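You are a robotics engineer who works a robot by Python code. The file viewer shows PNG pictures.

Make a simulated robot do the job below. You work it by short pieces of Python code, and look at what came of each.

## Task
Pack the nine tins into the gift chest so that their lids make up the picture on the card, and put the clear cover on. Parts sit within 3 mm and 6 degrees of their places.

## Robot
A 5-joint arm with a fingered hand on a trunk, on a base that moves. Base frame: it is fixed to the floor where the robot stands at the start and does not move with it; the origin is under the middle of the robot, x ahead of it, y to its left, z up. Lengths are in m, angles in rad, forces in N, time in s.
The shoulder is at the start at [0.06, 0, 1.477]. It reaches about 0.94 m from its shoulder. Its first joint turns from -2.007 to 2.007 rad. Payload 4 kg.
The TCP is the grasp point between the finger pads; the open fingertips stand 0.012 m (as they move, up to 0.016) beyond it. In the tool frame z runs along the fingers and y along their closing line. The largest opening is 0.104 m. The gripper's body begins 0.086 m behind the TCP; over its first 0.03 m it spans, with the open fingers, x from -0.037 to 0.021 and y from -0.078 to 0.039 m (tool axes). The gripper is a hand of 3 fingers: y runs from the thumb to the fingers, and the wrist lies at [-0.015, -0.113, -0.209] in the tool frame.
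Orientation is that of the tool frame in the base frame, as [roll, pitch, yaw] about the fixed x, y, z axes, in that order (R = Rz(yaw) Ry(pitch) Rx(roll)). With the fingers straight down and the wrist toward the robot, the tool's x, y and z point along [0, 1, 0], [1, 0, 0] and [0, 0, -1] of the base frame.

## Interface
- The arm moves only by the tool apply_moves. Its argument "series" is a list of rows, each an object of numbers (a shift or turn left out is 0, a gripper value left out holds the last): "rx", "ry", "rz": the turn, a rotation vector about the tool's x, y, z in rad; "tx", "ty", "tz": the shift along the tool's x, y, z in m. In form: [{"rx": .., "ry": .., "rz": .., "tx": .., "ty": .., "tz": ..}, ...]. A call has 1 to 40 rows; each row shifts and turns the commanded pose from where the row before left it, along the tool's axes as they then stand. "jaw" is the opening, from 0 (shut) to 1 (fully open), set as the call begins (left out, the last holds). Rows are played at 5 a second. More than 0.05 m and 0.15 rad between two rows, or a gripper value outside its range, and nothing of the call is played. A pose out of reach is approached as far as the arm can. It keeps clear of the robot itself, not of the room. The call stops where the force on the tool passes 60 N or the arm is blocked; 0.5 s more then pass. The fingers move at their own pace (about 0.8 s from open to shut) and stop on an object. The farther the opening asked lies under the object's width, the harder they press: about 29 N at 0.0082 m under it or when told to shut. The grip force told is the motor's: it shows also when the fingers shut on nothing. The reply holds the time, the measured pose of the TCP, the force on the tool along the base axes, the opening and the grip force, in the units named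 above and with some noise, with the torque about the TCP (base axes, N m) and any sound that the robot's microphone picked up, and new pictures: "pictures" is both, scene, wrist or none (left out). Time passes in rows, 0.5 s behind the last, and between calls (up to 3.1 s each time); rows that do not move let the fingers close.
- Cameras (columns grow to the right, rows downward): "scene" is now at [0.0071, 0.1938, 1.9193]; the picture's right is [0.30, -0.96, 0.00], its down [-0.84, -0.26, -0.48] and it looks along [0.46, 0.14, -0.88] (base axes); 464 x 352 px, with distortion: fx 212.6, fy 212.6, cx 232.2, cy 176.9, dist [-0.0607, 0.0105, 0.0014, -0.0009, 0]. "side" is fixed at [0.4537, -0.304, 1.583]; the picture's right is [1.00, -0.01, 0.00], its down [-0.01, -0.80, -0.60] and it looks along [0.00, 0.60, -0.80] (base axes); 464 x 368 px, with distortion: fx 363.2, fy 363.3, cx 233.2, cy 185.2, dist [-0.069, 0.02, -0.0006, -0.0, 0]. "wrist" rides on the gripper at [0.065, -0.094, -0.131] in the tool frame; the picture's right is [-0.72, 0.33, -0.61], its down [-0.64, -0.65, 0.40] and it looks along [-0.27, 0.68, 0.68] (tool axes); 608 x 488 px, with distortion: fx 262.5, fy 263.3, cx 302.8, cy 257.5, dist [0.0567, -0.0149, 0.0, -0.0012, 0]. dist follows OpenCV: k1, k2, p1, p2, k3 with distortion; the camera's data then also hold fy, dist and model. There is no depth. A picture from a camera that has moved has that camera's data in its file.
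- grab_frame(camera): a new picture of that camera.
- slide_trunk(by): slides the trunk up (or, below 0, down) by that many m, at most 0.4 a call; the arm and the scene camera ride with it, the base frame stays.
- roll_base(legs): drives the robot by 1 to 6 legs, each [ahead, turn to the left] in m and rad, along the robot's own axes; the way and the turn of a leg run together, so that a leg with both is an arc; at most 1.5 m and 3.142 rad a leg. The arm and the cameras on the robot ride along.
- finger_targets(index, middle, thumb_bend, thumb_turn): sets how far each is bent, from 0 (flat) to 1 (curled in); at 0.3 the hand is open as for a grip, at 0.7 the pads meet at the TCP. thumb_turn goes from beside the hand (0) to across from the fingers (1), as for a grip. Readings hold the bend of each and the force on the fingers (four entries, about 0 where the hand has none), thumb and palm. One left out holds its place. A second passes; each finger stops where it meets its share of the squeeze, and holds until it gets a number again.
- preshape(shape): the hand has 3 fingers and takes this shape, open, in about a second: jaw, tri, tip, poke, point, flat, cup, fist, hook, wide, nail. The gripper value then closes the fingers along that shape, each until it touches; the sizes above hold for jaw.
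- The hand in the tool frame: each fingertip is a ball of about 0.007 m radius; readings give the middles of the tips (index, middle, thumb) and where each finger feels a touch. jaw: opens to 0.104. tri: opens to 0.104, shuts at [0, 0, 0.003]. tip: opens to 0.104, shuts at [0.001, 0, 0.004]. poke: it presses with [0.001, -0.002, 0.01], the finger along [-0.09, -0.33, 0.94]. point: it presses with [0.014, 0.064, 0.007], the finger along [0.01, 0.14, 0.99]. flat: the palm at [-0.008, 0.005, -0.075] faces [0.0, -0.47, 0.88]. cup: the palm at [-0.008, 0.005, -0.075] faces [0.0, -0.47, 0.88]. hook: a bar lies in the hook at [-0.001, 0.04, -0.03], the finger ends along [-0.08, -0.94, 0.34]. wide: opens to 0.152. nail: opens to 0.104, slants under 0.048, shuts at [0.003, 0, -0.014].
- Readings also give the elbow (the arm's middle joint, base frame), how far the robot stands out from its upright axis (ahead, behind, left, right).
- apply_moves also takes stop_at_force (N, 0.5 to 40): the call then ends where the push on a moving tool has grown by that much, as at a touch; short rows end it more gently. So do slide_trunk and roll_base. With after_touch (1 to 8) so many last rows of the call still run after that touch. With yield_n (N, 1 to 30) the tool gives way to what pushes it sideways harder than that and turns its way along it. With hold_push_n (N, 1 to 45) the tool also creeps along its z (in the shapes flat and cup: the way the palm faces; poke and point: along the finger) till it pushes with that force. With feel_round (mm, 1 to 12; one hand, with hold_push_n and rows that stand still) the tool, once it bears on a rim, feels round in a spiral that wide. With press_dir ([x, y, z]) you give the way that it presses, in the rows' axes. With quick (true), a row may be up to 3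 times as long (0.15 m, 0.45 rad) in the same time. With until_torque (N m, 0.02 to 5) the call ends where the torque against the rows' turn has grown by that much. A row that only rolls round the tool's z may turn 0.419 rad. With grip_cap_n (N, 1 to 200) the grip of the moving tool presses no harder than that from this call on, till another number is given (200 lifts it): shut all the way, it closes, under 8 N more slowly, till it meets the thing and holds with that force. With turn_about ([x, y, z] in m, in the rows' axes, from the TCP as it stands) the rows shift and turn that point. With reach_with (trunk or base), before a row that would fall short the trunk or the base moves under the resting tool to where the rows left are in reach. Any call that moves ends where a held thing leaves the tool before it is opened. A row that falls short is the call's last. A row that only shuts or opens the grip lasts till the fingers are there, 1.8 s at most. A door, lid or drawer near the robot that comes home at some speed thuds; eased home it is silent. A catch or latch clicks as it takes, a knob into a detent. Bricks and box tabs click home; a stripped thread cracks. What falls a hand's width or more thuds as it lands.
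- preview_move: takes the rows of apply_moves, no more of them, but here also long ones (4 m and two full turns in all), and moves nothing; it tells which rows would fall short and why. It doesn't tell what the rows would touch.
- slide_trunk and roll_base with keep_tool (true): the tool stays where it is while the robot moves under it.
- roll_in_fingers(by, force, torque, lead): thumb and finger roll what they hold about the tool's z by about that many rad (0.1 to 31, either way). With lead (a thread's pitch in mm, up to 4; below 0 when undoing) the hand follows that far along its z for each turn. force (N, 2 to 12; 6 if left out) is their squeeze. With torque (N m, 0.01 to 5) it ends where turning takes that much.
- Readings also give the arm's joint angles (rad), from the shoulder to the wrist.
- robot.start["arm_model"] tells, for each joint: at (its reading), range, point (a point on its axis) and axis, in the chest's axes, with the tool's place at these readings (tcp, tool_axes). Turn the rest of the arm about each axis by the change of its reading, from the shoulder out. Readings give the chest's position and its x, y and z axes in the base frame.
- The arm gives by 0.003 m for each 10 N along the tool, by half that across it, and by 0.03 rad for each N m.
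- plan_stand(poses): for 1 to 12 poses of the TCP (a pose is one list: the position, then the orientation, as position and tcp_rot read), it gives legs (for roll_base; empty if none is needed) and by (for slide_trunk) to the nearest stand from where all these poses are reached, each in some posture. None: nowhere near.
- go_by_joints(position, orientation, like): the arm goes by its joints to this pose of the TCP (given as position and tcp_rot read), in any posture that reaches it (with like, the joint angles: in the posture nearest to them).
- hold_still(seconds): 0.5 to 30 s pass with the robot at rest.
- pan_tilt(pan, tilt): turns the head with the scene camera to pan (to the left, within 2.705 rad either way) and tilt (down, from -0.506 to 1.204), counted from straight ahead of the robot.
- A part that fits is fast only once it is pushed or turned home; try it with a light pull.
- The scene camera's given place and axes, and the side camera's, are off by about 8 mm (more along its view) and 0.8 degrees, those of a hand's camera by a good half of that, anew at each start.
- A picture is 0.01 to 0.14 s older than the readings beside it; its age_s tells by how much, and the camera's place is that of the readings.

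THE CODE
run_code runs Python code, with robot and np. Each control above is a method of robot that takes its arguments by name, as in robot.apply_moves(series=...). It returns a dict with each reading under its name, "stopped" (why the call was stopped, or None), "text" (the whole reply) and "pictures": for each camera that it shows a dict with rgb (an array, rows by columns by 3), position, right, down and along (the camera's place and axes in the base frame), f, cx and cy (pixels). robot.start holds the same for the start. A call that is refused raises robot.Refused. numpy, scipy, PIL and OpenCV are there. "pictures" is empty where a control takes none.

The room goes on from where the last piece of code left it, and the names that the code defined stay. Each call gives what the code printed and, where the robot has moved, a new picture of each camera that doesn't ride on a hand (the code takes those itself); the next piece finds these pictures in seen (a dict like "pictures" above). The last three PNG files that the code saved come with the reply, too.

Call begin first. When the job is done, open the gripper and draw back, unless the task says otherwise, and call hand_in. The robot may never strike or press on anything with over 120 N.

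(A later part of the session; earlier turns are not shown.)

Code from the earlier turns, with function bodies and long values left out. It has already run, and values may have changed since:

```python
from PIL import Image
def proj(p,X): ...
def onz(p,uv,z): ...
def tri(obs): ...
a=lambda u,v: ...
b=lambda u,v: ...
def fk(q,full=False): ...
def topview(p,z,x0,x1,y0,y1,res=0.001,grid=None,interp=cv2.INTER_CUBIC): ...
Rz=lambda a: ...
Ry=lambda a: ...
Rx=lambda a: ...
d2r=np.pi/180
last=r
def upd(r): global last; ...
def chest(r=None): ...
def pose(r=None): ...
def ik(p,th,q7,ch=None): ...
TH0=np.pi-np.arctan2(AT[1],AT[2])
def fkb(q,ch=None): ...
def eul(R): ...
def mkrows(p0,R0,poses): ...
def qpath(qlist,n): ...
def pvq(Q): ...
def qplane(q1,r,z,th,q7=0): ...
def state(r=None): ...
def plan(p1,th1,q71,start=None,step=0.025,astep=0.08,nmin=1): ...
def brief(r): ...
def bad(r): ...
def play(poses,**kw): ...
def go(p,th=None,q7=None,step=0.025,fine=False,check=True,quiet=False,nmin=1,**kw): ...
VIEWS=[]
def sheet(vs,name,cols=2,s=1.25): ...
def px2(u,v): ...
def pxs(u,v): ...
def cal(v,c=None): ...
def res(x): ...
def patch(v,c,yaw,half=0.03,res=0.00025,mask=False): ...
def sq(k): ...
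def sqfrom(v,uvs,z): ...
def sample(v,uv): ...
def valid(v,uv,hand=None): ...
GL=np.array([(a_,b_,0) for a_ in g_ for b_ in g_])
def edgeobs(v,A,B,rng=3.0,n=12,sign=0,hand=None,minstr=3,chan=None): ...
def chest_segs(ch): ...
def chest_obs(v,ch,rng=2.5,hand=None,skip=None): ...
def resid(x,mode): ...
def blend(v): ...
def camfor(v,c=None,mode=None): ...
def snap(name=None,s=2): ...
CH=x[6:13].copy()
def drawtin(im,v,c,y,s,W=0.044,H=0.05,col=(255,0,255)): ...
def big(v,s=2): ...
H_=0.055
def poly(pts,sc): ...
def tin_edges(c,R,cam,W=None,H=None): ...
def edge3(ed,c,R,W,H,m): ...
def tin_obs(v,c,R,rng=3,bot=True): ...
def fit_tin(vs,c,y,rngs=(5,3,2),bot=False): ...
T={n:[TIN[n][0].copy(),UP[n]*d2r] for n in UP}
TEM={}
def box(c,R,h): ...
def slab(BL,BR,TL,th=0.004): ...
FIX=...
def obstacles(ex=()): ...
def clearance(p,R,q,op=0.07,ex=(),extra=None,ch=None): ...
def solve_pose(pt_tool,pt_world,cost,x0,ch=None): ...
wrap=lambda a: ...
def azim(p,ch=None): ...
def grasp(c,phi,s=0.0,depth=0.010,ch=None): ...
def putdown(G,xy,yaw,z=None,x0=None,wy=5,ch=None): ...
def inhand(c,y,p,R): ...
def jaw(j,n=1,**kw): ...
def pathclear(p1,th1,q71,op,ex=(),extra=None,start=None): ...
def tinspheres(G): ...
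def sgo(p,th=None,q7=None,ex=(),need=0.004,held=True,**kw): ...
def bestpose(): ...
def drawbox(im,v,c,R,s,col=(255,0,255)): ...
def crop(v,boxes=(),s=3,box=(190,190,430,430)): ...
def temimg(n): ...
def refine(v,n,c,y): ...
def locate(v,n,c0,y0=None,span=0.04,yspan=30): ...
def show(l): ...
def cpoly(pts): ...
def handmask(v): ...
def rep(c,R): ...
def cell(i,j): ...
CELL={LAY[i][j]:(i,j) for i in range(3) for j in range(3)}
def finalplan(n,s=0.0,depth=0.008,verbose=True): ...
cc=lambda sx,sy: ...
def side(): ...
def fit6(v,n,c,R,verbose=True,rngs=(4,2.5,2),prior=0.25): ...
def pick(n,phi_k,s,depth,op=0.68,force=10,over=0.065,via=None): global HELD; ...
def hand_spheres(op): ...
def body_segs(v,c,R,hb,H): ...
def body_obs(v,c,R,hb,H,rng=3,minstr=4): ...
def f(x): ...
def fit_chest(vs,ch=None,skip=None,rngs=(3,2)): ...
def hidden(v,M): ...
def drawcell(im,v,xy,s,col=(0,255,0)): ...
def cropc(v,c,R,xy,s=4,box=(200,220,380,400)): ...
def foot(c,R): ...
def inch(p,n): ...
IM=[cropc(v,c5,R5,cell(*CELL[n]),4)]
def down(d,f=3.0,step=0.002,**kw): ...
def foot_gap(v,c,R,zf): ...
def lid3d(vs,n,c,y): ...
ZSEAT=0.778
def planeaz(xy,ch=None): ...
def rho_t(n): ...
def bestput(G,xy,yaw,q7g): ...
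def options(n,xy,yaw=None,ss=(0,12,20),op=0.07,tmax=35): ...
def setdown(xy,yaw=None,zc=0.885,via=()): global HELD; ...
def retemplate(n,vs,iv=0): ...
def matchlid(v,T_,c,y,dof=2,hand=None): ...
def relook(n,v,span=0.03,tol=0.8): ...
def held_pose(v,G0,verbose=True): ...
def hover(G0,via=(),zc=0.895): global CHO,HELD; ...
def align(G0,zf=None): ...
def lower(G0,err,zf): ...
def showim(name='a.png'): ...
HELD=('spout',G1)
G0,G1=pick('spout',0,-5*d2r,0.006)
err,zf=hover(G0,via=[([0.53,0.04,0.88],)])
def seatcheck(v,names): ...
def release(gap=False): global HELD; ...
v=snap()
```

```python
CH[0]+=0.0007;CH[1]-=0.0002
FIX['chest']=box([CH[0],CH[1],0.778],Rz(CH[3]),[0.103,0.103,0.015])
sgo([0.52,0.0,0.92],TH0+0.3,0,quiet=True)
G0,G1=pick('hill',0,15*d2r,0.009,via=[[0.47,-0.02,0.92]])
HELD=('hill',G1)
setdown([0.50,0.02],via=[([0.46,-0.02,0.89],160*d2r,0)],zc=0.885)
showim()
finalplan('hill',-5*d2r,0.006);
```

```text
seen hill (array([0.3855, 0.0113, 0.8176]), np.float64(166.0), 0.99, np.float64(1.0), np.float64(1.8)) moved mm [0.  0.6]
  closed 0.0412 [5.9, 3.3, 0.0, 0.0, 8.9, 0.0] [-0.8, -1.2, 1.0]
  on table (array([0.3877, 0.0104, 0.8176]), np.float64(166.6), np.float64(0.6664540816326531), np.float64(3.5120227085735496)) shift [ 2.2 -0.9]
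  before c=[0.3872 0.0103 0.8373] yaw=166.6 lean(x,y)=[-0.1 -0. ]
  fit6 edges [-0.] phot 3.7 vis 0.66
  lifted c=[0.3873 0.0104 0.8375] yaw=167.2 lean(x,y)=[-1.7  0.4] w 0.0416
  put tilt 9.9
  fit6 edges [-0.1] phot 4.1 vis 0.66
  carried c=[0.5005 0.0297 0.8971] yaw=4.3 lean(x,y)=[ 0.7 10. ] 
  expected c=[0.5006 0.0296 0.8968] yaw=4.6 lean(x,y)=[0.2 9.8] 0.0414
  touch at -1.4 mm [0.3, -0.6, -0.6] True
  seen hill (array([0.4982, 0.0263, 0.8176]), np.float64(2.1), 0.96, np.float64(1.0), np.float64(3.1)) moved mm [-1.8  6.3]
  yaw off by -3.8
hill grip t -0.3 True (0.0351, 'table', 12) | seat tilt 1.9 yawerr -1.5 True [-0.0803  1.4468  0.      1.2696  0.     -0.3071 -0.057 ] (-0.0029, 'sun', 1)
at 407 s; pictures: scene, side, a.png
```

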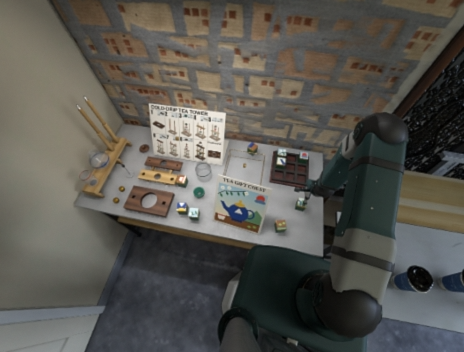

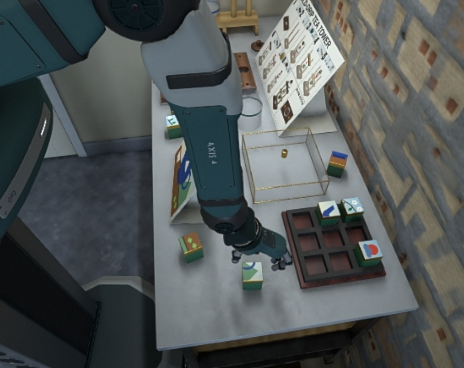

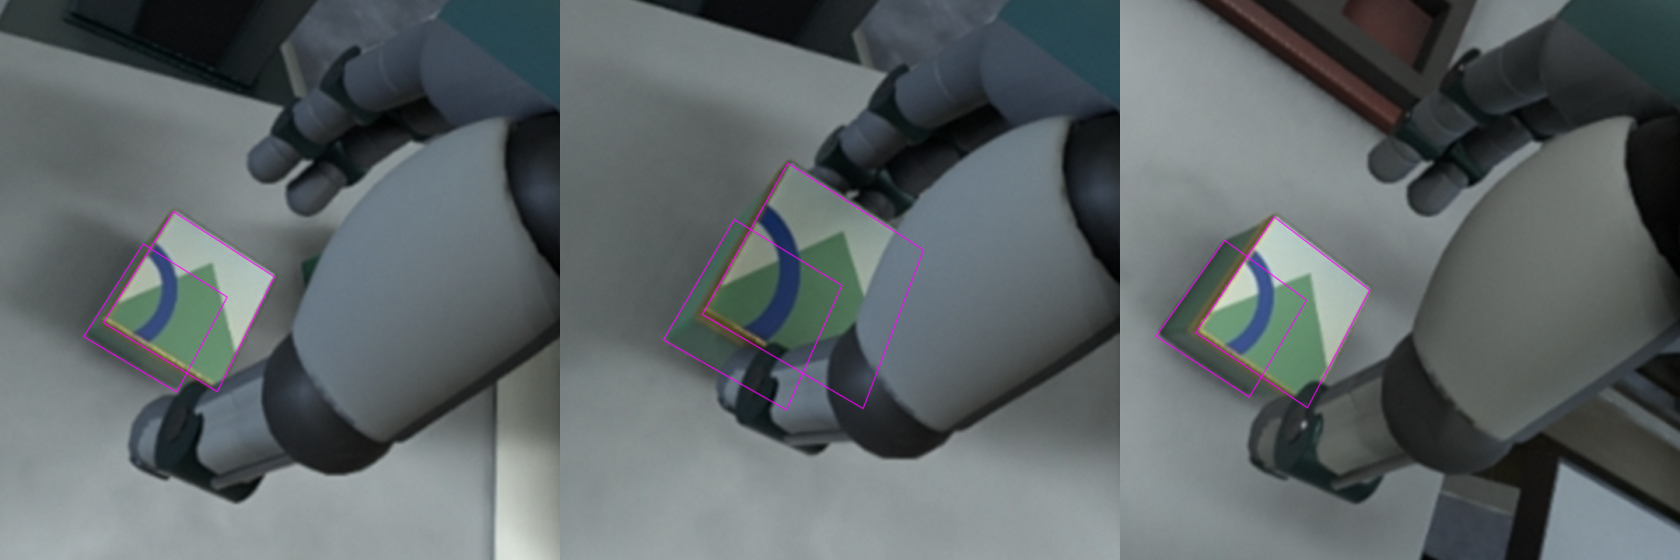

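```python
def yawoff(n): return wrap(T[n][1]-planeaz(T[n][0])-rho_t(n))
def trim(n,xy=(0.50,0.02),tol=2.0):
    global HELD
    for _ in range(3):
        e=yawoff(n)
        if abs(e)<tol*d2r: break
        G0,G1=pick(n,0,(5 if abs(e)<8*d2r else 12)*d2r,0.009);HELD=(n,G1)
        setdown(xy,planeaz(xy)+rho_t(n)-np.clip(0.3*e,-0.04,0.04),zc=0.83)
def freshen(n):
    c=T[n][0]
    sgo([c[0]+0.01,c[1]-0.035,0.89],TH0+0.3,0,quiet=True);v1=snap();relook(n,v1)
    sgo([c[0]-0.01,c[1]-0.01,0.885],TH0,0,quiet=True);v2=snap();relook(n,v2)
    retemplate(n,[v1,v2]);IM.append(crop(v1,[(T[n][0],Rz(T[n][1]))],3,(140,200,340,400)));print('  yaw off %.1f'%(yawoff(n)/d2r))
trim('hill');freshen('hill');keep=IM[-1]
G0,G1=pick('hill',0,-5*d2r,0.006)
err,zf=hover(G0,via=[([0.53,0.04,0.88],)])
d=lower(G0,err,zf);IM.append(keep);showim()
```

```text
seen hill (array([0.4983, 0.0264, 0.8176]), np.float64(2.1), 0.98, np.float64(1.0), np.float64(2.3)) moved mm [0.1 0.1]
  closed 0.0398 [5.8, 3.0, 0.0, 0.0, 8.8, 0.0] [0.5, -0.4, -0.4]
  on table (array([0.4966, 0.0251, 0.8176]), np.float64(1.2), np.float64(0.6855867346938775), np.float64(3.1022856520538395)) shift [-1.7 -1.3]
  before c=[0.4975 0.0252 0.8375] yaw=1.6 lean(x,y)=[-0.4  0.2]
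  fit6 edges [-0.2  0.2  0.  -0.2 -0.2  0.4  0.1] phot 4.1 vis 0.68
  lifted c=[0.4966 0.0258 0.8385] yaw=2.6 lean(x,y)=[-0.1  0. ] w 0.0383
  put tilt 2.4
  fit6 edges [-0.2  0.2 -0.  -0.2 -0.3  0.3  0.2] phot 4.5 vis 0.68
  carried c=[0.5002 0.0239 0.8499] yaw=6.2 lean(x,y)=[-0.1  2.3] 
  expected c=[0.5002 0.0239 0.8498] yaw=6.2 lean(x,y)=[-0.1  2.3] 0.0383
  touch at -0.4 mm [0.1, 0.2, 0.7] True
  seen hill (array([0.4991, 0.0201, 0.8176]), np.float64(5.6), 0.97, np.float64(1.0), np.float64(2.1)) moved mm [-0.9  0.1]
  yaw off by 0.5
  seen hill (array([0.4992, 0.0208, 0.8176]), np.float64(5.5), 0.99, np.float64(1.0), np.float64(1.6)) moved mm [0.1 0.6]
  seen hill (array([0.4996, 0.0207, 0.8176]), np.float64(5.6), 0.99, np.float64(1.0), np.float64(2.6)) moved mm [ 0.4 -0. ]
  retemplate [0.6 0. ] 0.2 [ 0.3  0.1 -0.9 -0.4 -0.  -0.  -0.4  0.  -0.1 -0.1 -0.2 -0.   0.1]
  yaw off 0.7
  seen hill (array([0.5004, 0.0201, 0.8176]), np.float64(6.0), 0.98, np.float64(0.99), np.float64(2.1)) moved mm [ 0.2 -0.7]
  closed 0.0392 [6.2, 3.9, 0.1, 0.0, 10.0, 0.1] [1.2, -0.8, -0.1]
  on table (array([0.4993, 0.0203, 0.8176]), np.float64(4.7), np.float64(0.7767857142857143), np.float64(2.54003844418524)) shift [-1.1  0.2]
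  before c=[0.4993 0.0196 0.8371] yaw=4.6 lean(x,y)=[-0.1  0. ]
  fit6 edges [ 0.2  0.2 -0.2 -0.5 -0.5 -0.2 -0.2 -0. ] phot 3.8 vis 0.76
  lifted c=[0.4973 0.02   0.8387] yaw=4.6 lean(x,y)=[ 0.4 -1.1] w 0.0386
  plan tilt 0.2 yawerr -0.3
  fit6 edges [ 0.3  0.5 -0.2 -0.4  0.2 -0.   0.2] phot 4.4 vis 0.75
  chest [-0.1  0.3  3.3] 8 0.11 | c=[0.7096 0.0629 0.8999] yaw=9.8 lean(x,y)=[ 0.4 -0.1] dz 2.0
  fit6 edges [ 0.4  0.3 -0.2 -0.2 -0.4  0.2  0.2 -0.1] phot 4.4 vis 0.77
   c=[0.7106 0.0638 0.859 ] yaw=8.1 lean(x,y)=[-0.1 -0.2] foot [ 0.7  1.6 26. ] edges [ 0.3  2.3 26. ] 6 chest [-0.   0.2 -0.3] 8 err [0.3 1.9]
  fit6 edges [ 0.   0.3  0.2  0.  -0.4  0.2  0.2  0. ] phot 4.5 vis 0.77
   c=[0.7097 0.0616 0.8547] yaw=8.0 lean(x,y)=[-0.2 -0.1] foot [-0.3 -0.5 21.7] edges [-0.8  0.  21.7] 6 chest [-1.2  0.3 -1. ] 8 err [ 0.3 -0.6]
  foot over seat 16.7 mm [-1.1, 0.5, 0.8] [5.7, 4.6, 0.1, 0.1, 10.5, 0.0] 0.0376 True
at 446 s; pictures: scene, side, a.png
```

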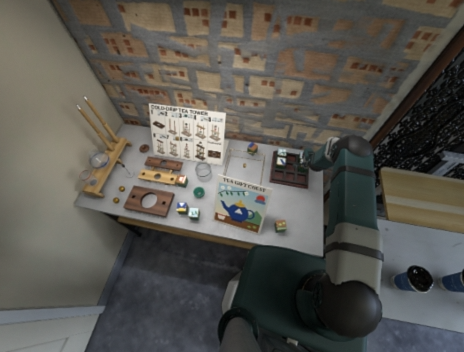

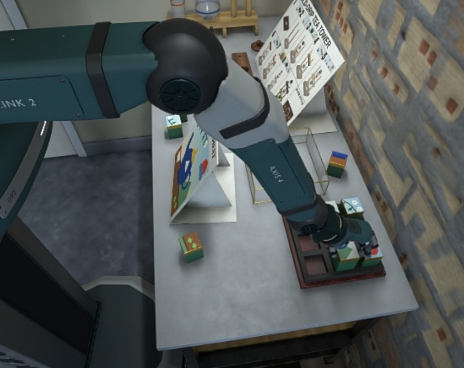

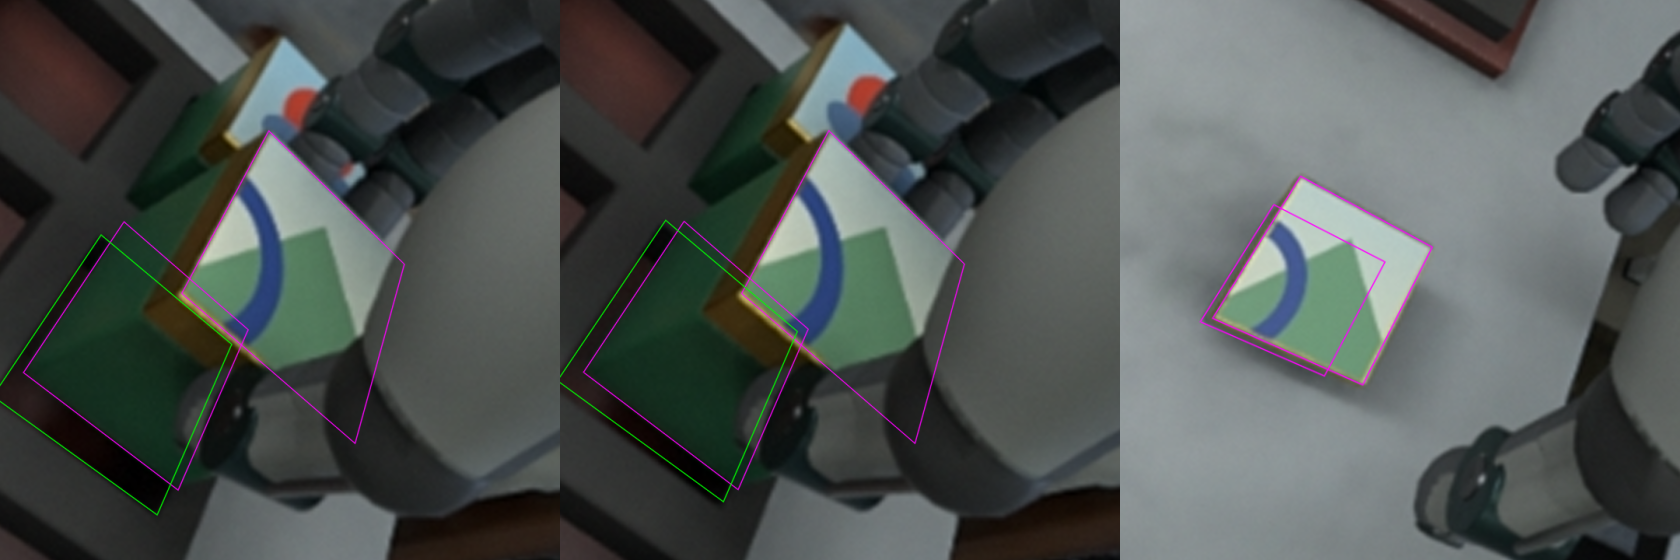

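```python
def retry(G0,bias=(0,0)):
    err,zf=align(G0,CH[2]);err=err+np.array(bias)
    p,R=pose();play([(p+[0,0,0.002],R),(p+np.r_[-err,0.003],R),(p+np.r_[-err,0.002],R)])
    err2,_=align(G0,CH[2]+bestpose()[0][2]-p[2])
    z0=p[2]
    r=down(0.021,3.0);zend=CH[2]+bestpose()[0][2]-z0
    print('  foot over seat %.1f mm'%((zend-ZSEAT)*1000),r['force'],r['finger forces'],r['grip_width'],bool(r['stopped']))
    return zend-ZSEAT
d=retry(G0);showim()
```

```text
fit6 edges [ 0.   0.3 -0.1 -0.1 -0.3  0.1  0.  -0.2] phot 4.8 vis 0.77
   c=[0.7106 0.0612 0.8493] yaw=7.9 lean(x,y)=[-0.2  1.1] foot [ 0.3 -2.2 16.3] edges [ 0.3 -2.  15.1] 6 chest [ 0.  -0.3  0.4] 8 err [ 0.5 -1.7]
  fit6 edges [ 0.   0.3 -0.2 -0.1 -0.2  0.2 -0.1 -0.1] phot 4.3 vis 0.77
   c=[0.7103 0.0625 0.8502] yaw=7.7 lean(x,y)=[-0.4  0.7] foot [ 0.5 -0.5 17.2] edges [ 0.7 -0.4 15.7] 6 chest [-0.3  0.6 -1.5] 8 err [ 1.  -0.7]
  foot over seat 11.3 mm [-1.3, -0.1, -0.9] [5.3, 4.3, 0.1, 0.0, 10.6, 0.1] 0.0376 True
at 449 s; pictures: scene, side, a.png
```

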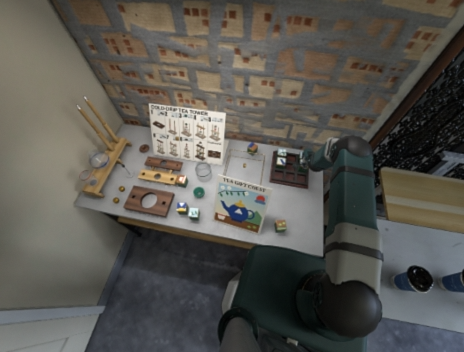

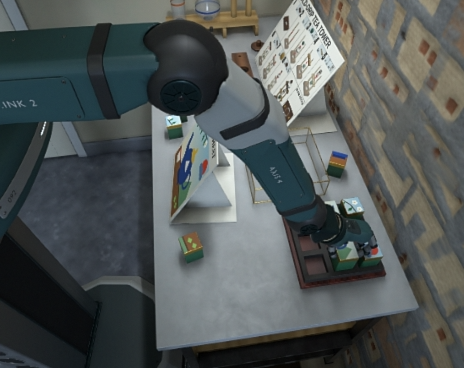

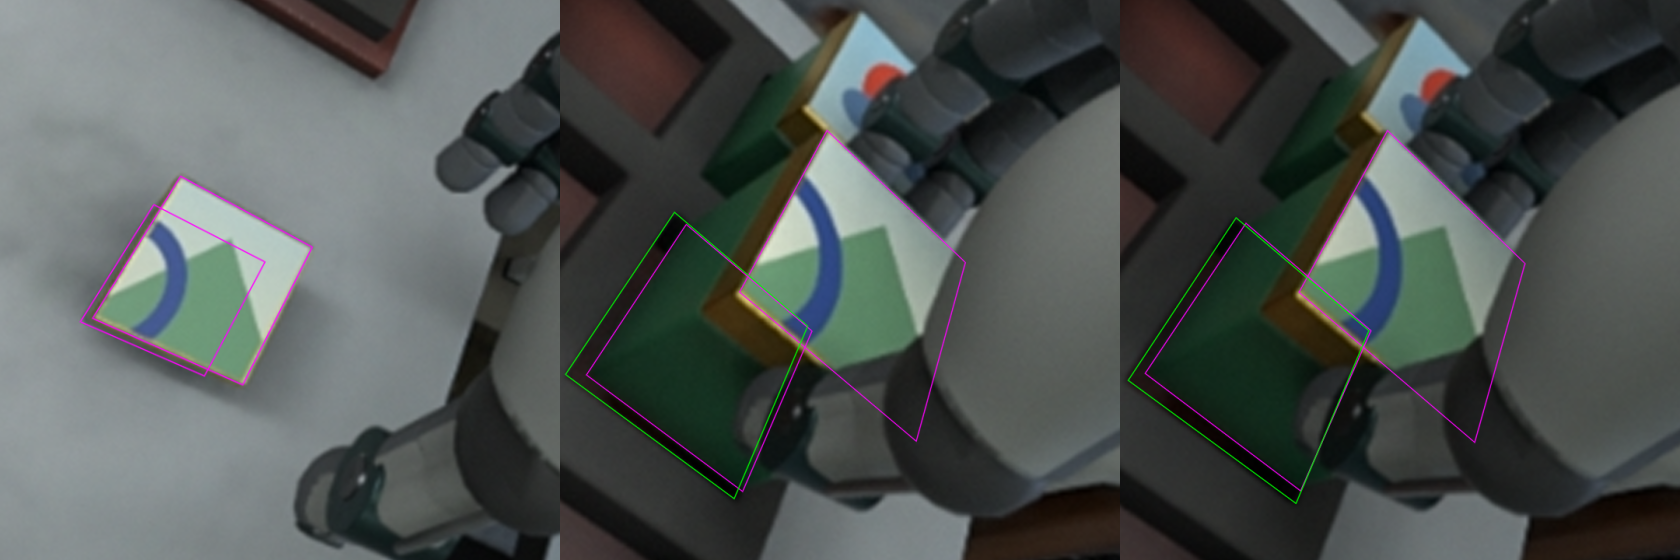

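```python
v=snap();print(last['text'])
pb,Rb=v['best']
for t in last['fingertips']: print(inch(pb+Rb@np.array(t),'hill'))
c,R,dz=held_pose(v,G0);print(rep(c,R),inch(foot(c,R),'hill'),dz)
seatcheck(v,['sun'])
sd=side()
Image.fromarray(np.hstack([cropc(v,c,R,cell(*CELL['hill']),4),big(sd,8)[200*8:290*8,310*8:400*8]])).save('a.png')
```

```text
time_s: 449.7
position: [0.7126, 0.0636, 0.8411]
tcp_rot: [3.051, 0.068, 1.725]
force: [-0.4, 0.4, -0.6]
mean force: [-0.74, 0.5, -0.83]
torque: [0.02, 0.03, 0.02]
grip_width: 0.0376
gripper_force: 9.8
shape: jaw
bend: [0.57, 0.57, 0.54, 1.0]
finger forces: [5.4, 4.2, 0.0, 0.1, 10.5, 0.0]
fingertips: [[0.0069, 0.0242, 0.0039], [-0.0111, 0.0235, 0.0042], [0.0001, -0.0309, 0.0032]]
touch: [[0.0059, 0.02, 0.0039], [-0.011, 0.0191, 0.0032], [0.0007, -0.0265, 0.0041]]
joint angles: [-0.079, 1.415, 0.0, 1.293, 0.0, -0.307, -0.101]
elbow: [0.4005, 0.0276, 1.3491]
trunk travel left (down, up): [-0.844, 0.146]
robot x, y, heading: [-0.0039, 0.0026, -0.003]
stands out: [0.773, 0.286, 0.326, 0.326]
chest position: [0.0007, 0.0, 1.3308]
chest axes: [[1.0, 0.0, -0.0001], [0.0, 1.0, -0.0001], [0.0001, 0.0001, 1.0]]
head pan, tilt: [0.351, 1.049]
[27.6  7.5 61.5]
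[ 27.  -10.5  62.4]
[-27.3   0.2  57.6]
  fit6 edges [ 0.1  0.5 -0.1 -0.2 -0.2  0.1  0.2  0.4] phot 4.7 vis 0.77
c=[0.7102 0.0628 0.8466] yaw=8.2 lean(x,y)=[-0.3  0.5] [ 0.3  0.  13.6] 0.0014935444636728912
at 450 s; pictures: scene, side, a.png
```

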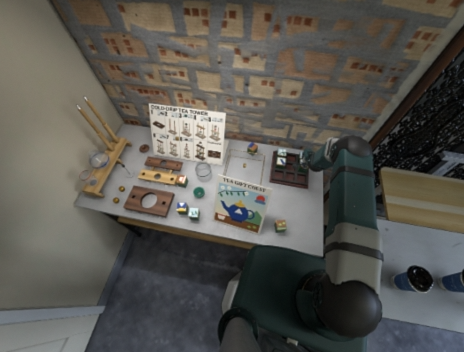

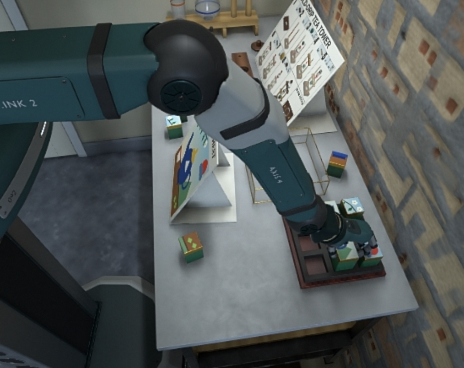

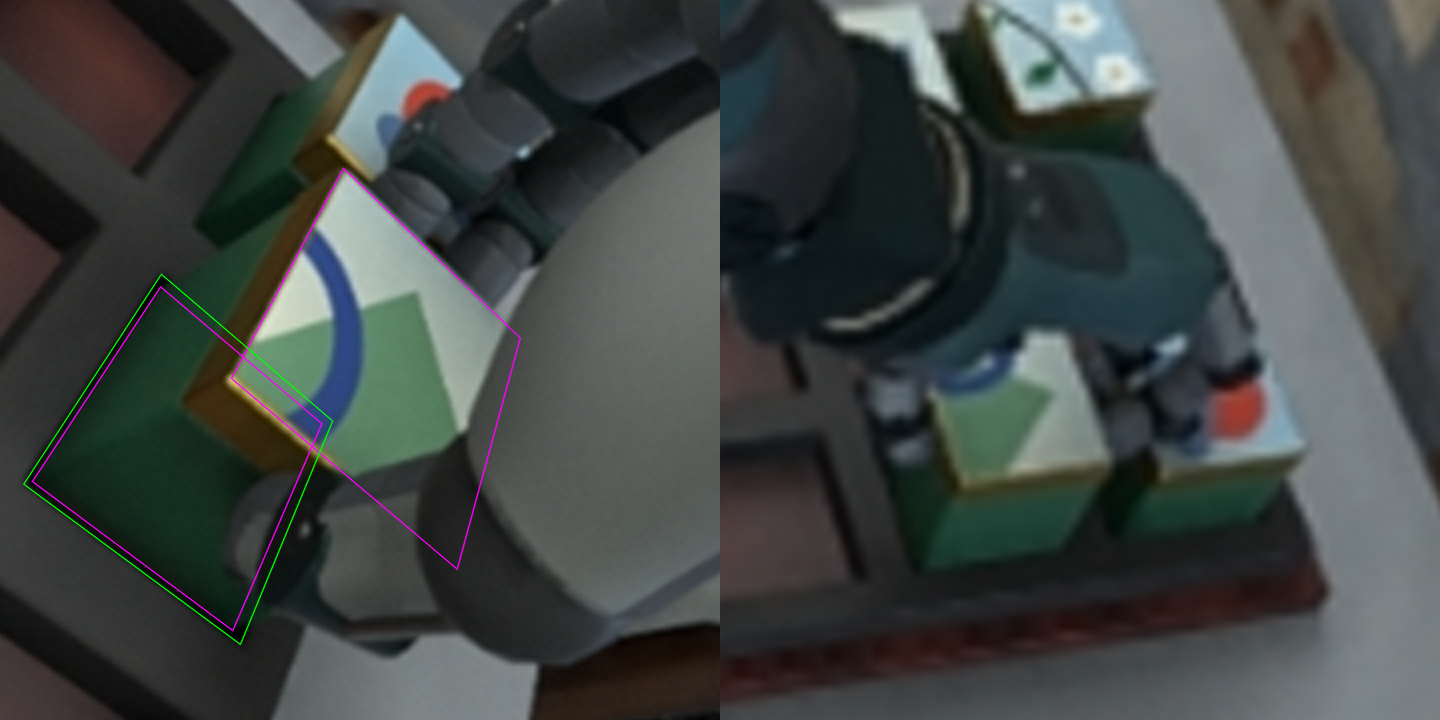

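```python
z0=bestpose()[0][2]
r=down(0.010,4.0,0.001);print(z0-bestpose()[0][2],brief(r))
v=snap();print(last['mean force'],last['finger forces'])
c,R,dz=held_pose(v,G0,False);print(rep(c,R),inch(foot(c,R),'hill'),dz)
Image.fromarray(cropc(v,c,R,cell(*CELL['hill']),4)).save('a.png')
```

```text
0.008638395636774376 t=452 p=[0.7127 0.0623 0.8332] F=[-1.1, -1.2, 2.1] w=0.0378 g=10.1 | touch: [[0.007, 0.0187, 0.0035], [-0.0106, 0.0263, 0.0026], [-0.0001, -0.0261, 0.0034]]
[-1.33, -0.61, 2.31] [5.6, 7.4, 0.0, 0.0, 10.2, 0.0]
c=[0.7094 0.0616 0.8376] yaw=8.6 lean(x,y)=[-1.2  0.1] [ 0.3 -0.7  4.6] 0.0008885386940211681
at 453 s; pictures: scene, side, a.png
```

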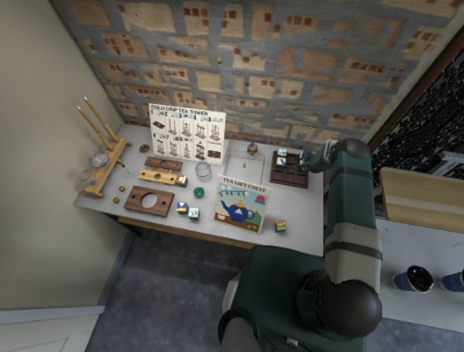

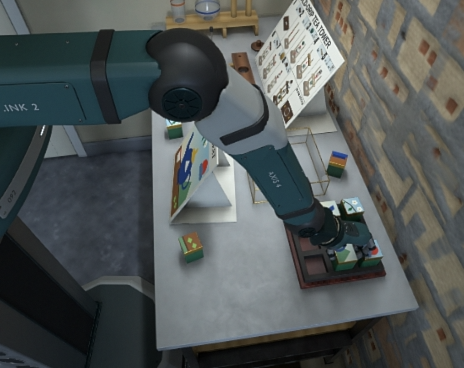

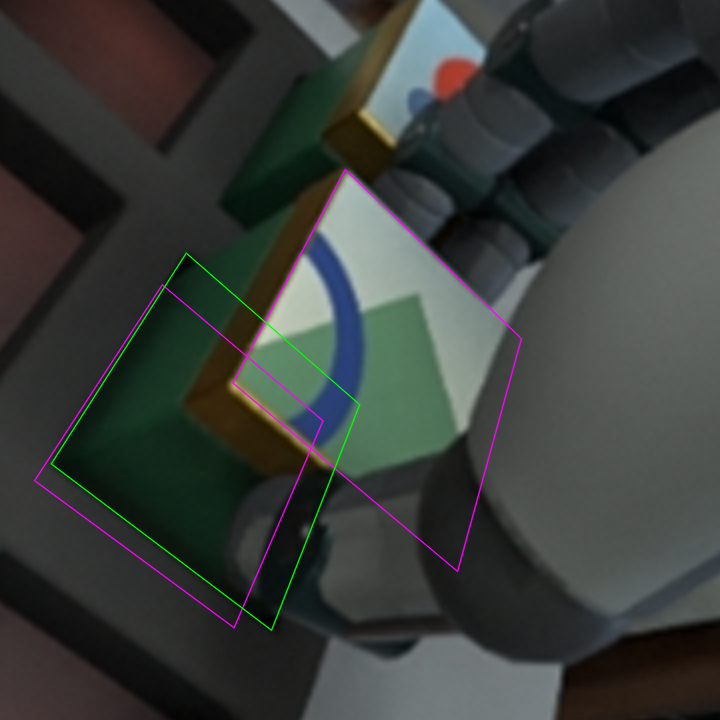

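```python
release(True)
sgo([0.66,0.02,0.92],TH0+0.4,0,quiet=True);v=snap();seatcheck(v,['sun','flow','spout','hill'])
sgo([0.40,0.04,0.90],TH0+0.3,0,quiet=True);v1=snap();relook('leaf',v1)
sgo([0.35,0.06,0.885],TH0+0.05,0,quiet=True);v2=snap();relook('leaf',v2)
retemplate('leaf',[v1,v2]);IM+=[crop(v_,[(T['leaf'][0],Rz(T['leaf'][1]))],3,(120,190,340,410)) for v_ in(v1,v2)];showim()
xy=np.array([0.50,0.02])
for dy in(-12,12): print(dy);options('leaf',xy,planeaz(xy)+rho_t('leaf')+dy*d2r,ss=(12,))
```

```text
t=454 p=[0.713  0.0634 0.8326] F=[-0.5, 0.0, 1.2] w=0.0524 g=0.6 | touch: [-, [-0.0101, 0.0335, 0.0022], -] [0.1, 1.6, 0.0, 0.0, 0.1, 0.0]
  seated sun [ 1.2 -0.6  0. ] yaw 0.4 vis 0.82 4.5
  seated spout [-0.1 -0.4  0. ] yaw -0.2 vis 1.00 5.9
  seated hill [-0.6 -1.   0. ] yaw 0.3 vis 0.98 4.7
  seated flow [0.2 0.5 0. ] yaw 1.9 vis 1.00 4.8
  seated sun [ 2.2 -0.2  0. ] yaw 0.1 vis 1.00 3.4
  seated flow [1.1 0.8 0. ] yaw 1.9 vis 1.00 3.8
  seated spout [ 0.7 -0.2  0. ] yaw -0.2 vis 1.00 4.1
  seated hill [ 0.1 -0.8  0. ] yaw 0.2 vis 1.00 2.6
  seen leaf (array([0.3548, 0.0974, 0.8176]), np.float64(-155.2), 0.96, np.float64(1.0), np.float64(2.5)) moved mm [ 1.4 -0.1]
  seen leaf (array([0.3549, 0.097 , 0.8176]), np.float64(-155.1), 0.98, np.float64(1.0), np.float64(2.0)) moved mm [ 0.1 -0.4]
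  retemplate [-0.3  0.5] -1.5 [-0.6 -0.4 -0.1 -0.6 -0.2 -1.9 -1.1 -0.7  0.  -0.  -0.5 -0.1 -0.5 -0.3]
-12
k 0 s 12 | th 205 q7 -184 t -2 False (0.0108, 'card', 20) | put th 155 q7 6 tilt 4.2 yerr 0.2 True (0.0478, 'chest', 2)
k 2 s 12 | th 155 q7 -8 t -3 True (0.023, 'table', 0) | put th 203 q7 -167 tilt 8.6 yerr 0.5 True (0.0658, 'chest', 12)
12
k 0 s 12 | th 205 q7 -184 t -2 False (0.0108, 'card', 20) | put th 156 q7 -16 tilt 5.4 yerr -0.2 True (0.0464, 'chest', 8)
k 2 s 12 | th 155 q7 -8 t -3 True (0.023, 'table', 0) | put th 205 q7 163 tilt 3.8 yerr -0.2 True (0.0638, 'chest', 13)
at 465 s; pictures: scene, side, a.png
```

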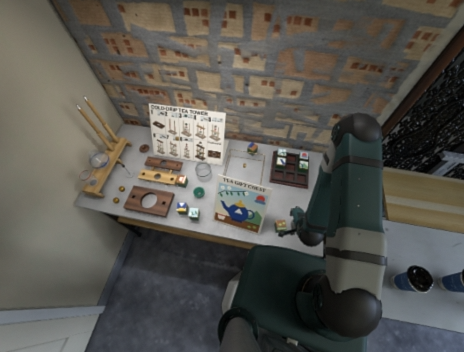

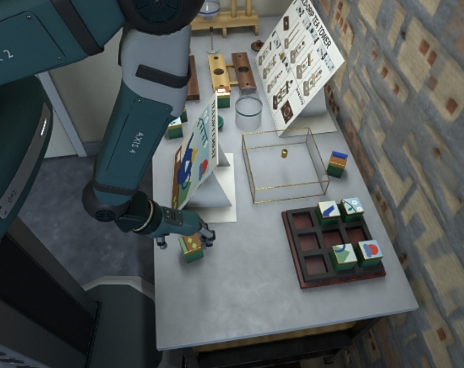

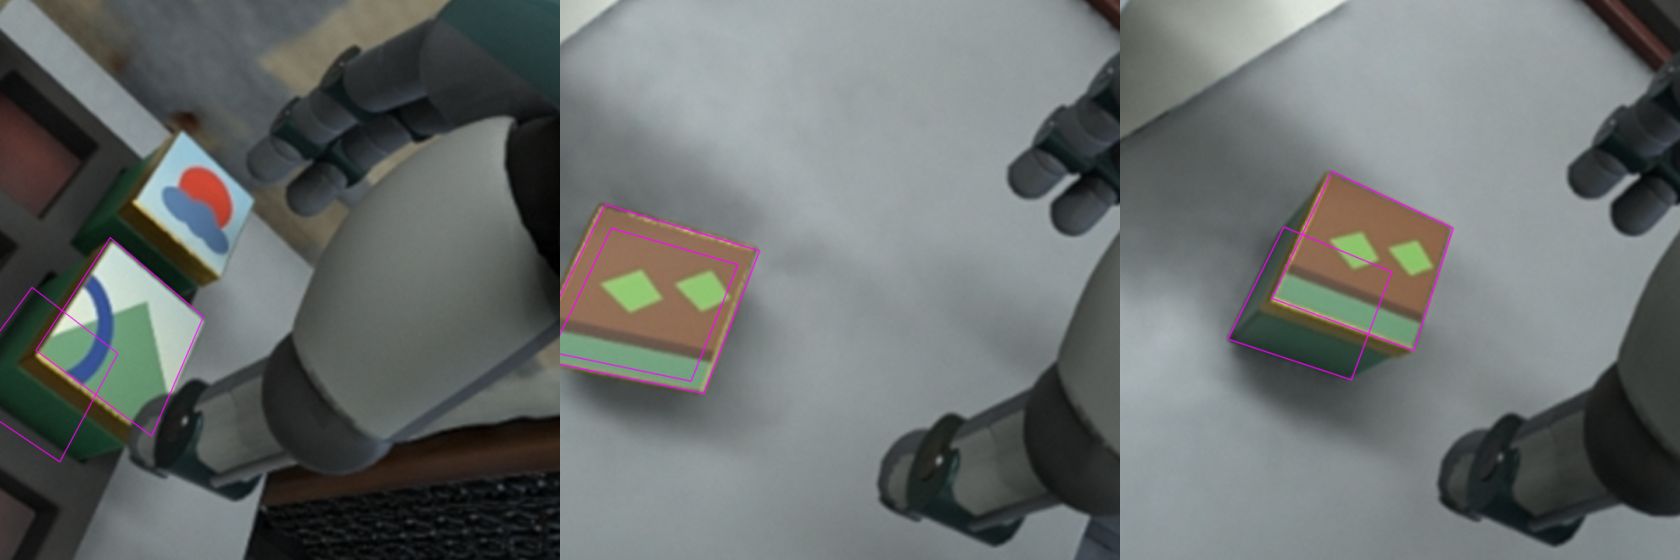

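```python
def release(gap=False):
    global HELD
    n=HELD[0]
    if gap:
        if last['force'][2]>0.8 or abs(last['finger forces'][0]+last['finger forces'][1]-last['finger forces'][4])>1.5: p,R=pose();play([(p+[0,0,0.002],R)])
        r=upd(robot.finger_targets(thumb_bend=0.46));print('  ',brief(r)[:200],r['finger forces'])
    else: jaw(0.55,3)
    HELD=None;T[n]=[np.r_[cell(*CELL[n]),ZSEAT+H_],CH[3]]
    p,R=pose();play([(p+[0,0,0.004*k],R) for k in range(1,6)],stop_at_force=5)
    p=state()[0];go([p[0],p[1],0.885],step=0.012,quiet=True);jaw(0.68)
    v=snap();seatcheck(v,[k for k in T if T[k][0][2]>0.825]);IM.append(crop(v,[(T[n][0],Rz(T[n][1]))]))
def lower(G0,err,zf,stop=-0.004):
    n=HELD[0]
    for _ in range(3):
        if np.linalg.norm(err)<0.0008 and zf<CH[2]+0.0045: break
        p,R=pose();dz=np.clip(zf-CH[2]-0.003,0,0.004)
        play([(p+np.r_[-err,-dz],R)]);err,zf=align(G0)
    z0=bestpose()[0][2]
    r=down(zf-ZSEAT-stop,3.5,0.0015);zend=zf+bestpose()[0][2]-z0
    print('  foot over seat %.1f mm'%((zend-ZSEAT)*1000),r['force'],r['finger forces'],r['grip_width'],bool(r['stopped']))
    return zend-ZSEAT
G0,G1=pick('leaf',2,12*d2r,0.009);HELD=('leaf',G1)
setdown(xy,planeaz(xy)+rho_t('leaf')+11*d2r,via=[([0.40,0.0,0.89],),([0.46,-0.02,0.89],203*d2r,163*d2r)],zc=0.86)
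showim('b.png')
sgo([0.48,-0.01,0.90],TH0+0.2,0,quiet=True)
trim('leaf');freshen('leaf');showim()
```

```text
seen leaf (array([0.3545, 0.0973, 0.8176]), np.float64(-156.6), 0.97, np.float64(1.0), np.float64(1.8)) moved mm [-0.1 -0.2]
  closed 0.0404 [5.7, 3.6, 0.1, 0.0, 9.1, 0.1] [0.4, 0.1, 1.0]
  on table (array([0.3539, 0.0975, 0.8176]), np.float64(-156.4), np.float64(0.6769770408163265), np.float64(2.4093767193862825)) shift [-0.6  0.1]
  before c=[0.3539 0.0972 0.8375] yaw=-156.0 lean(x,y)=[-0.1  0.2]
  fit6 edges [-0.1  0.1 -0.5  0.1 -0.  -0.3  0.1] phot 3.4 vis 0.68
  lifted c=[0.3525 0.0979 0.8398] yaw=-155.3 lean(x,y)=[2.9 0.1] w 0.0404
  put tilt 2.0
  fit6 edges [-0.3  0.2  0.  -0.1 -0.1] phot 2.5 vis 0.67
  carried c=[0.5003 0.0163 0.8731] yaw=15.7 lean(x,y)=[-0.6 -1.6] 
  expected c=[0.5002 0.0159 0.873 ] yaw=16.0 lean(x,y)=[-0.1 -1.9] 0.0402
  touch at 1.2 mm [0.7, 0.9, -0.3] True
  seen leaf (array([0.4988, 0.0214, 0.8176]), np.float64(15.6), 0.98, np.float64(1.0), np.float64(2.2)) moved mm [-1.2  1.4]
  yaw off by 10.0
  seen leaf (array([0.4996, 0.0209, 0.8176]), np.float64(15.7), 0.94, np.float64(1.0), np.float64(1.8)) moved mm [ 0.8 -0.4]
  closed 0.0396 [5.9, 3.7, 0.0, 0.0, 9.6, 0.1] [0.1, 0.4, -0.7]
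  on table (array([0.4978, 0.0209, 0.8176]), np.float64(14.9), np.float64(0.6709183673469388), np.float64(3.3143214811508575)) shift [-1.8 -0.1]
  before c=[0.4975 0.0211 0.8387] yaw=14.4 lean(x,y)=[-0.  -0.2]
  fit6 edges [ 0.6  0.3 -0.2 -0.1 -0.  -0.2  0. ] phot 3.9 vis 0.67
  lifted c=[0.497  0.0215 0.8397] yaw=14.2 lean(x,y)=[2.2 0.3] w 0.0394
  put tilt 4.7
  fit6 edges [ 0.7  0.3 -0.2 -0.2  0.  -0.   0. ] phot 2.9 vis 0.67
  carried c=[0.5016 0.0172 0.8488] yaw=3.7 lean(x,y)=[ 0.2 -4.6] 
  expected c=[0.5017 0.0172 0.8487] yaw=3.6 lean(x,y)=[ 0.2 -4.6] 0.0394
  touch at -0.6 mm [-0.2, 1.2, 1.0] True
  seen leaf (array([0.5001, 0.0167, 0.8176]), np.float64(3.6), 0.95, np.float64(1.0), np.float64(1.7)) moved mm [ 0.1 -3.3]
  yaw off by -1.5
  seen leaf (array([0.4994, 0.0169, 0.8176]), np.float64(3.6), 0.97, np.float64(1.0), np.float64(1.9)) moved mm [-0.7  0.2]
  seen leaf (array([0.5003, 0.0164, 0.8176]), np.float64(3.6), 0.97, np.float64(1.0), np.float64(2.3)) moved mm [ 0.8 -0.5]
  retemplate [ 0.6 -1. ] 0.8 [ 0.3  0.3 -0.2  1.7 -0.  -0.3 -0.4  0.2 -0.2]
  yaw off -0.5
at 524 s; pictures: scene, side, b.png, a.png
```

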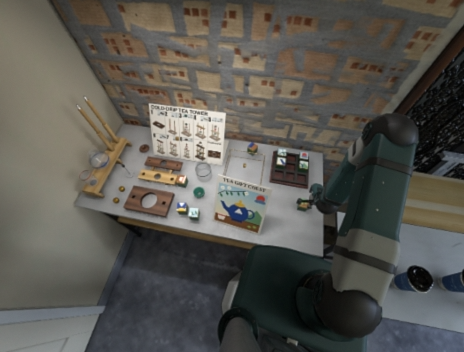

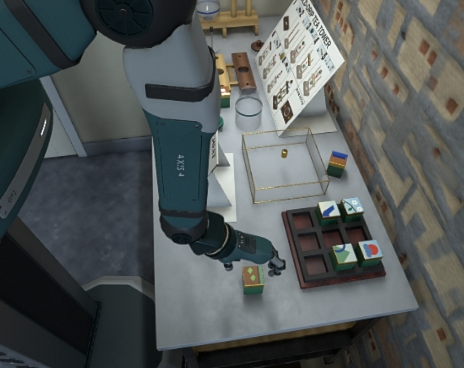

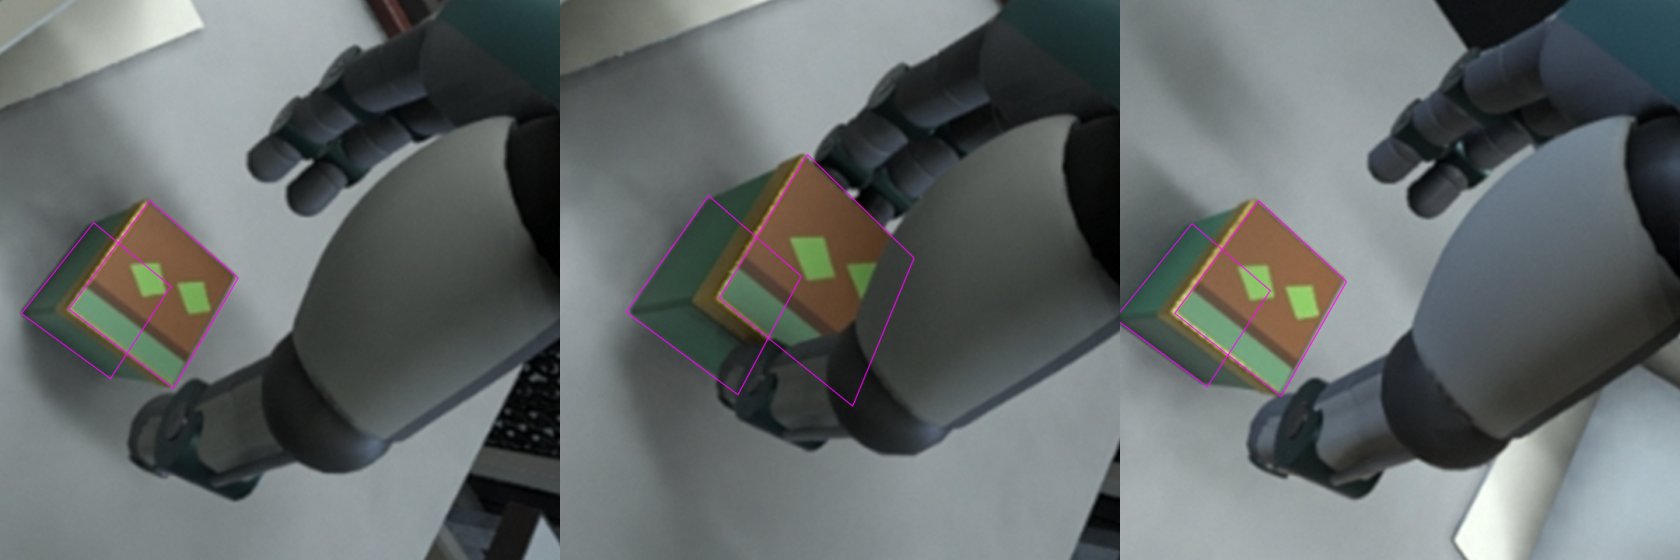

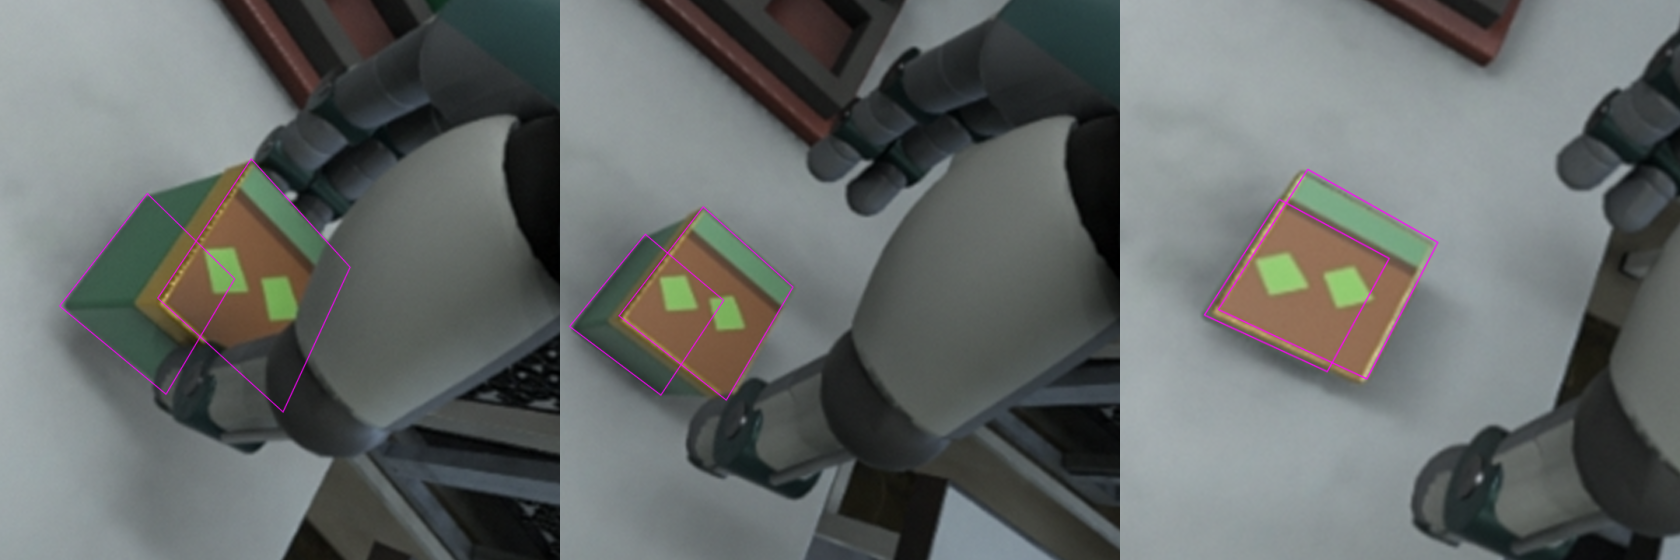

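```python
n='leaf';T[n]=[T[n][0]-np.array([0.0006,-0.001,0])-np.array([0.0004,-0.0003,0]),T[n][1]-0.8*d2r]
v1=camfor(VIEWS[-2]);TEM[n]=sample(v1,proj(v1,GL@Rz(T[n][1]).T+T[n][0]));keep=crop(v1,[(T[n][0],Rz(T[n][1]))],3,(140,200,340,400))
G0,G1=pick(n,0,-5*d2r,0.006)
err,zf=hover(G0,via=[([0.53,0.04,0.88],)])
d=lower(G0,err,zf,0.004);IM.append(keep);showim()
```

```text
seen leaf (array([0.5011, 0.0165, 0.8176]), np.float64(3.7), 0.96, np.float64(0.99), np.float64(3.0)) moved mm [ 1.2 -0.1]
  closed 0.0391 [5.6, 3.5, 0.1, 0.0, 9.1, 0.0] [0.3, -0.4, 0.2]
  on table (array([0.4989, 0.016 , 0.8176]), np.float64(2.8), np.float64(0.7637117346938775), np.float64(2.712376575243804)) shift [-2.2 -0.5]
  before c=[0.4993 0.0157 0.8375] yaw=2.8 lean(x,y)=[ 0.1 -0. ]
  fit6 edges [ 0.5  0.5 -0.2  0.   0.  -0.4 -0.3 -0. ] phot 2.8 vis 0.75
  lifted c=[0.4971 0.0168 0.8397] yaw=2.4 lean(x,y)=[0.2 0.4] w 0.039
  plan tilt 0.8 yawerr -1.3
  fit6 edges [ 0.2  0.1 -0.5 -0.5  0.2] phot 2.9 vis 0.75
  chest [ 0.2 -0.1 -0. ] 10 0.07 | c=[0.6497 0.0527 0.8999] yaw=7.6 lean(x,y)=[-0.1  0.8] dz 2.2
  fit6 edges [ 0.3  0.3 -0.2 -0.   0.1 -0.2 -0.1 -0.1] phot 2.9 vis 0.75
   c=[0.6496 0.0541 0.8576] yaw=7.4 lean(x,y)=[0.1 1. ] foot [-0.2 -0.1 24.6] edges [-1.2  0.5 24.6] 6 chest [-0.2 -0.   0.3] 10 err [-0.6  0.1]
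  fit6 edges [ 0.5  0.3 -0.3 -0.   0.  -0.3 -0.2 -0.1] phot 2.9 vis 0.75
   c=[0.6498 0.0546 0.8538] yaw=7.4 lean(x,y)=[0.1 1. ] foot [-0.   0.5 20.8] edges [-0.9  1.1 20.8] 6 chest [-0.2  0.5  0.9] 9 err [-0.4  0.3]
  fit6 edges [ 0.5  0.2 -0.4  0.   0.1 -0.2 -0.2 -0.1] phot 2.8 vis 0.75
   c=[0.6504 0.0547 0.8511] yaw=7.4 lean(x,y)=[0.1 0.9] foot [ 0.7  0.5 18.1] edges [-0.2  1.1 18.1] 6 chest [-0.2  0.5  1.2] 9 err [0.3 0.5]
  foot over seat 14.6 mm [-0.3, -0.2, -0.1] [5.4, 3.6, 0.0, 0.0, 9.7, 0.0] 0.0397 True
at 542 s; pictures: scene, side, a.png
```

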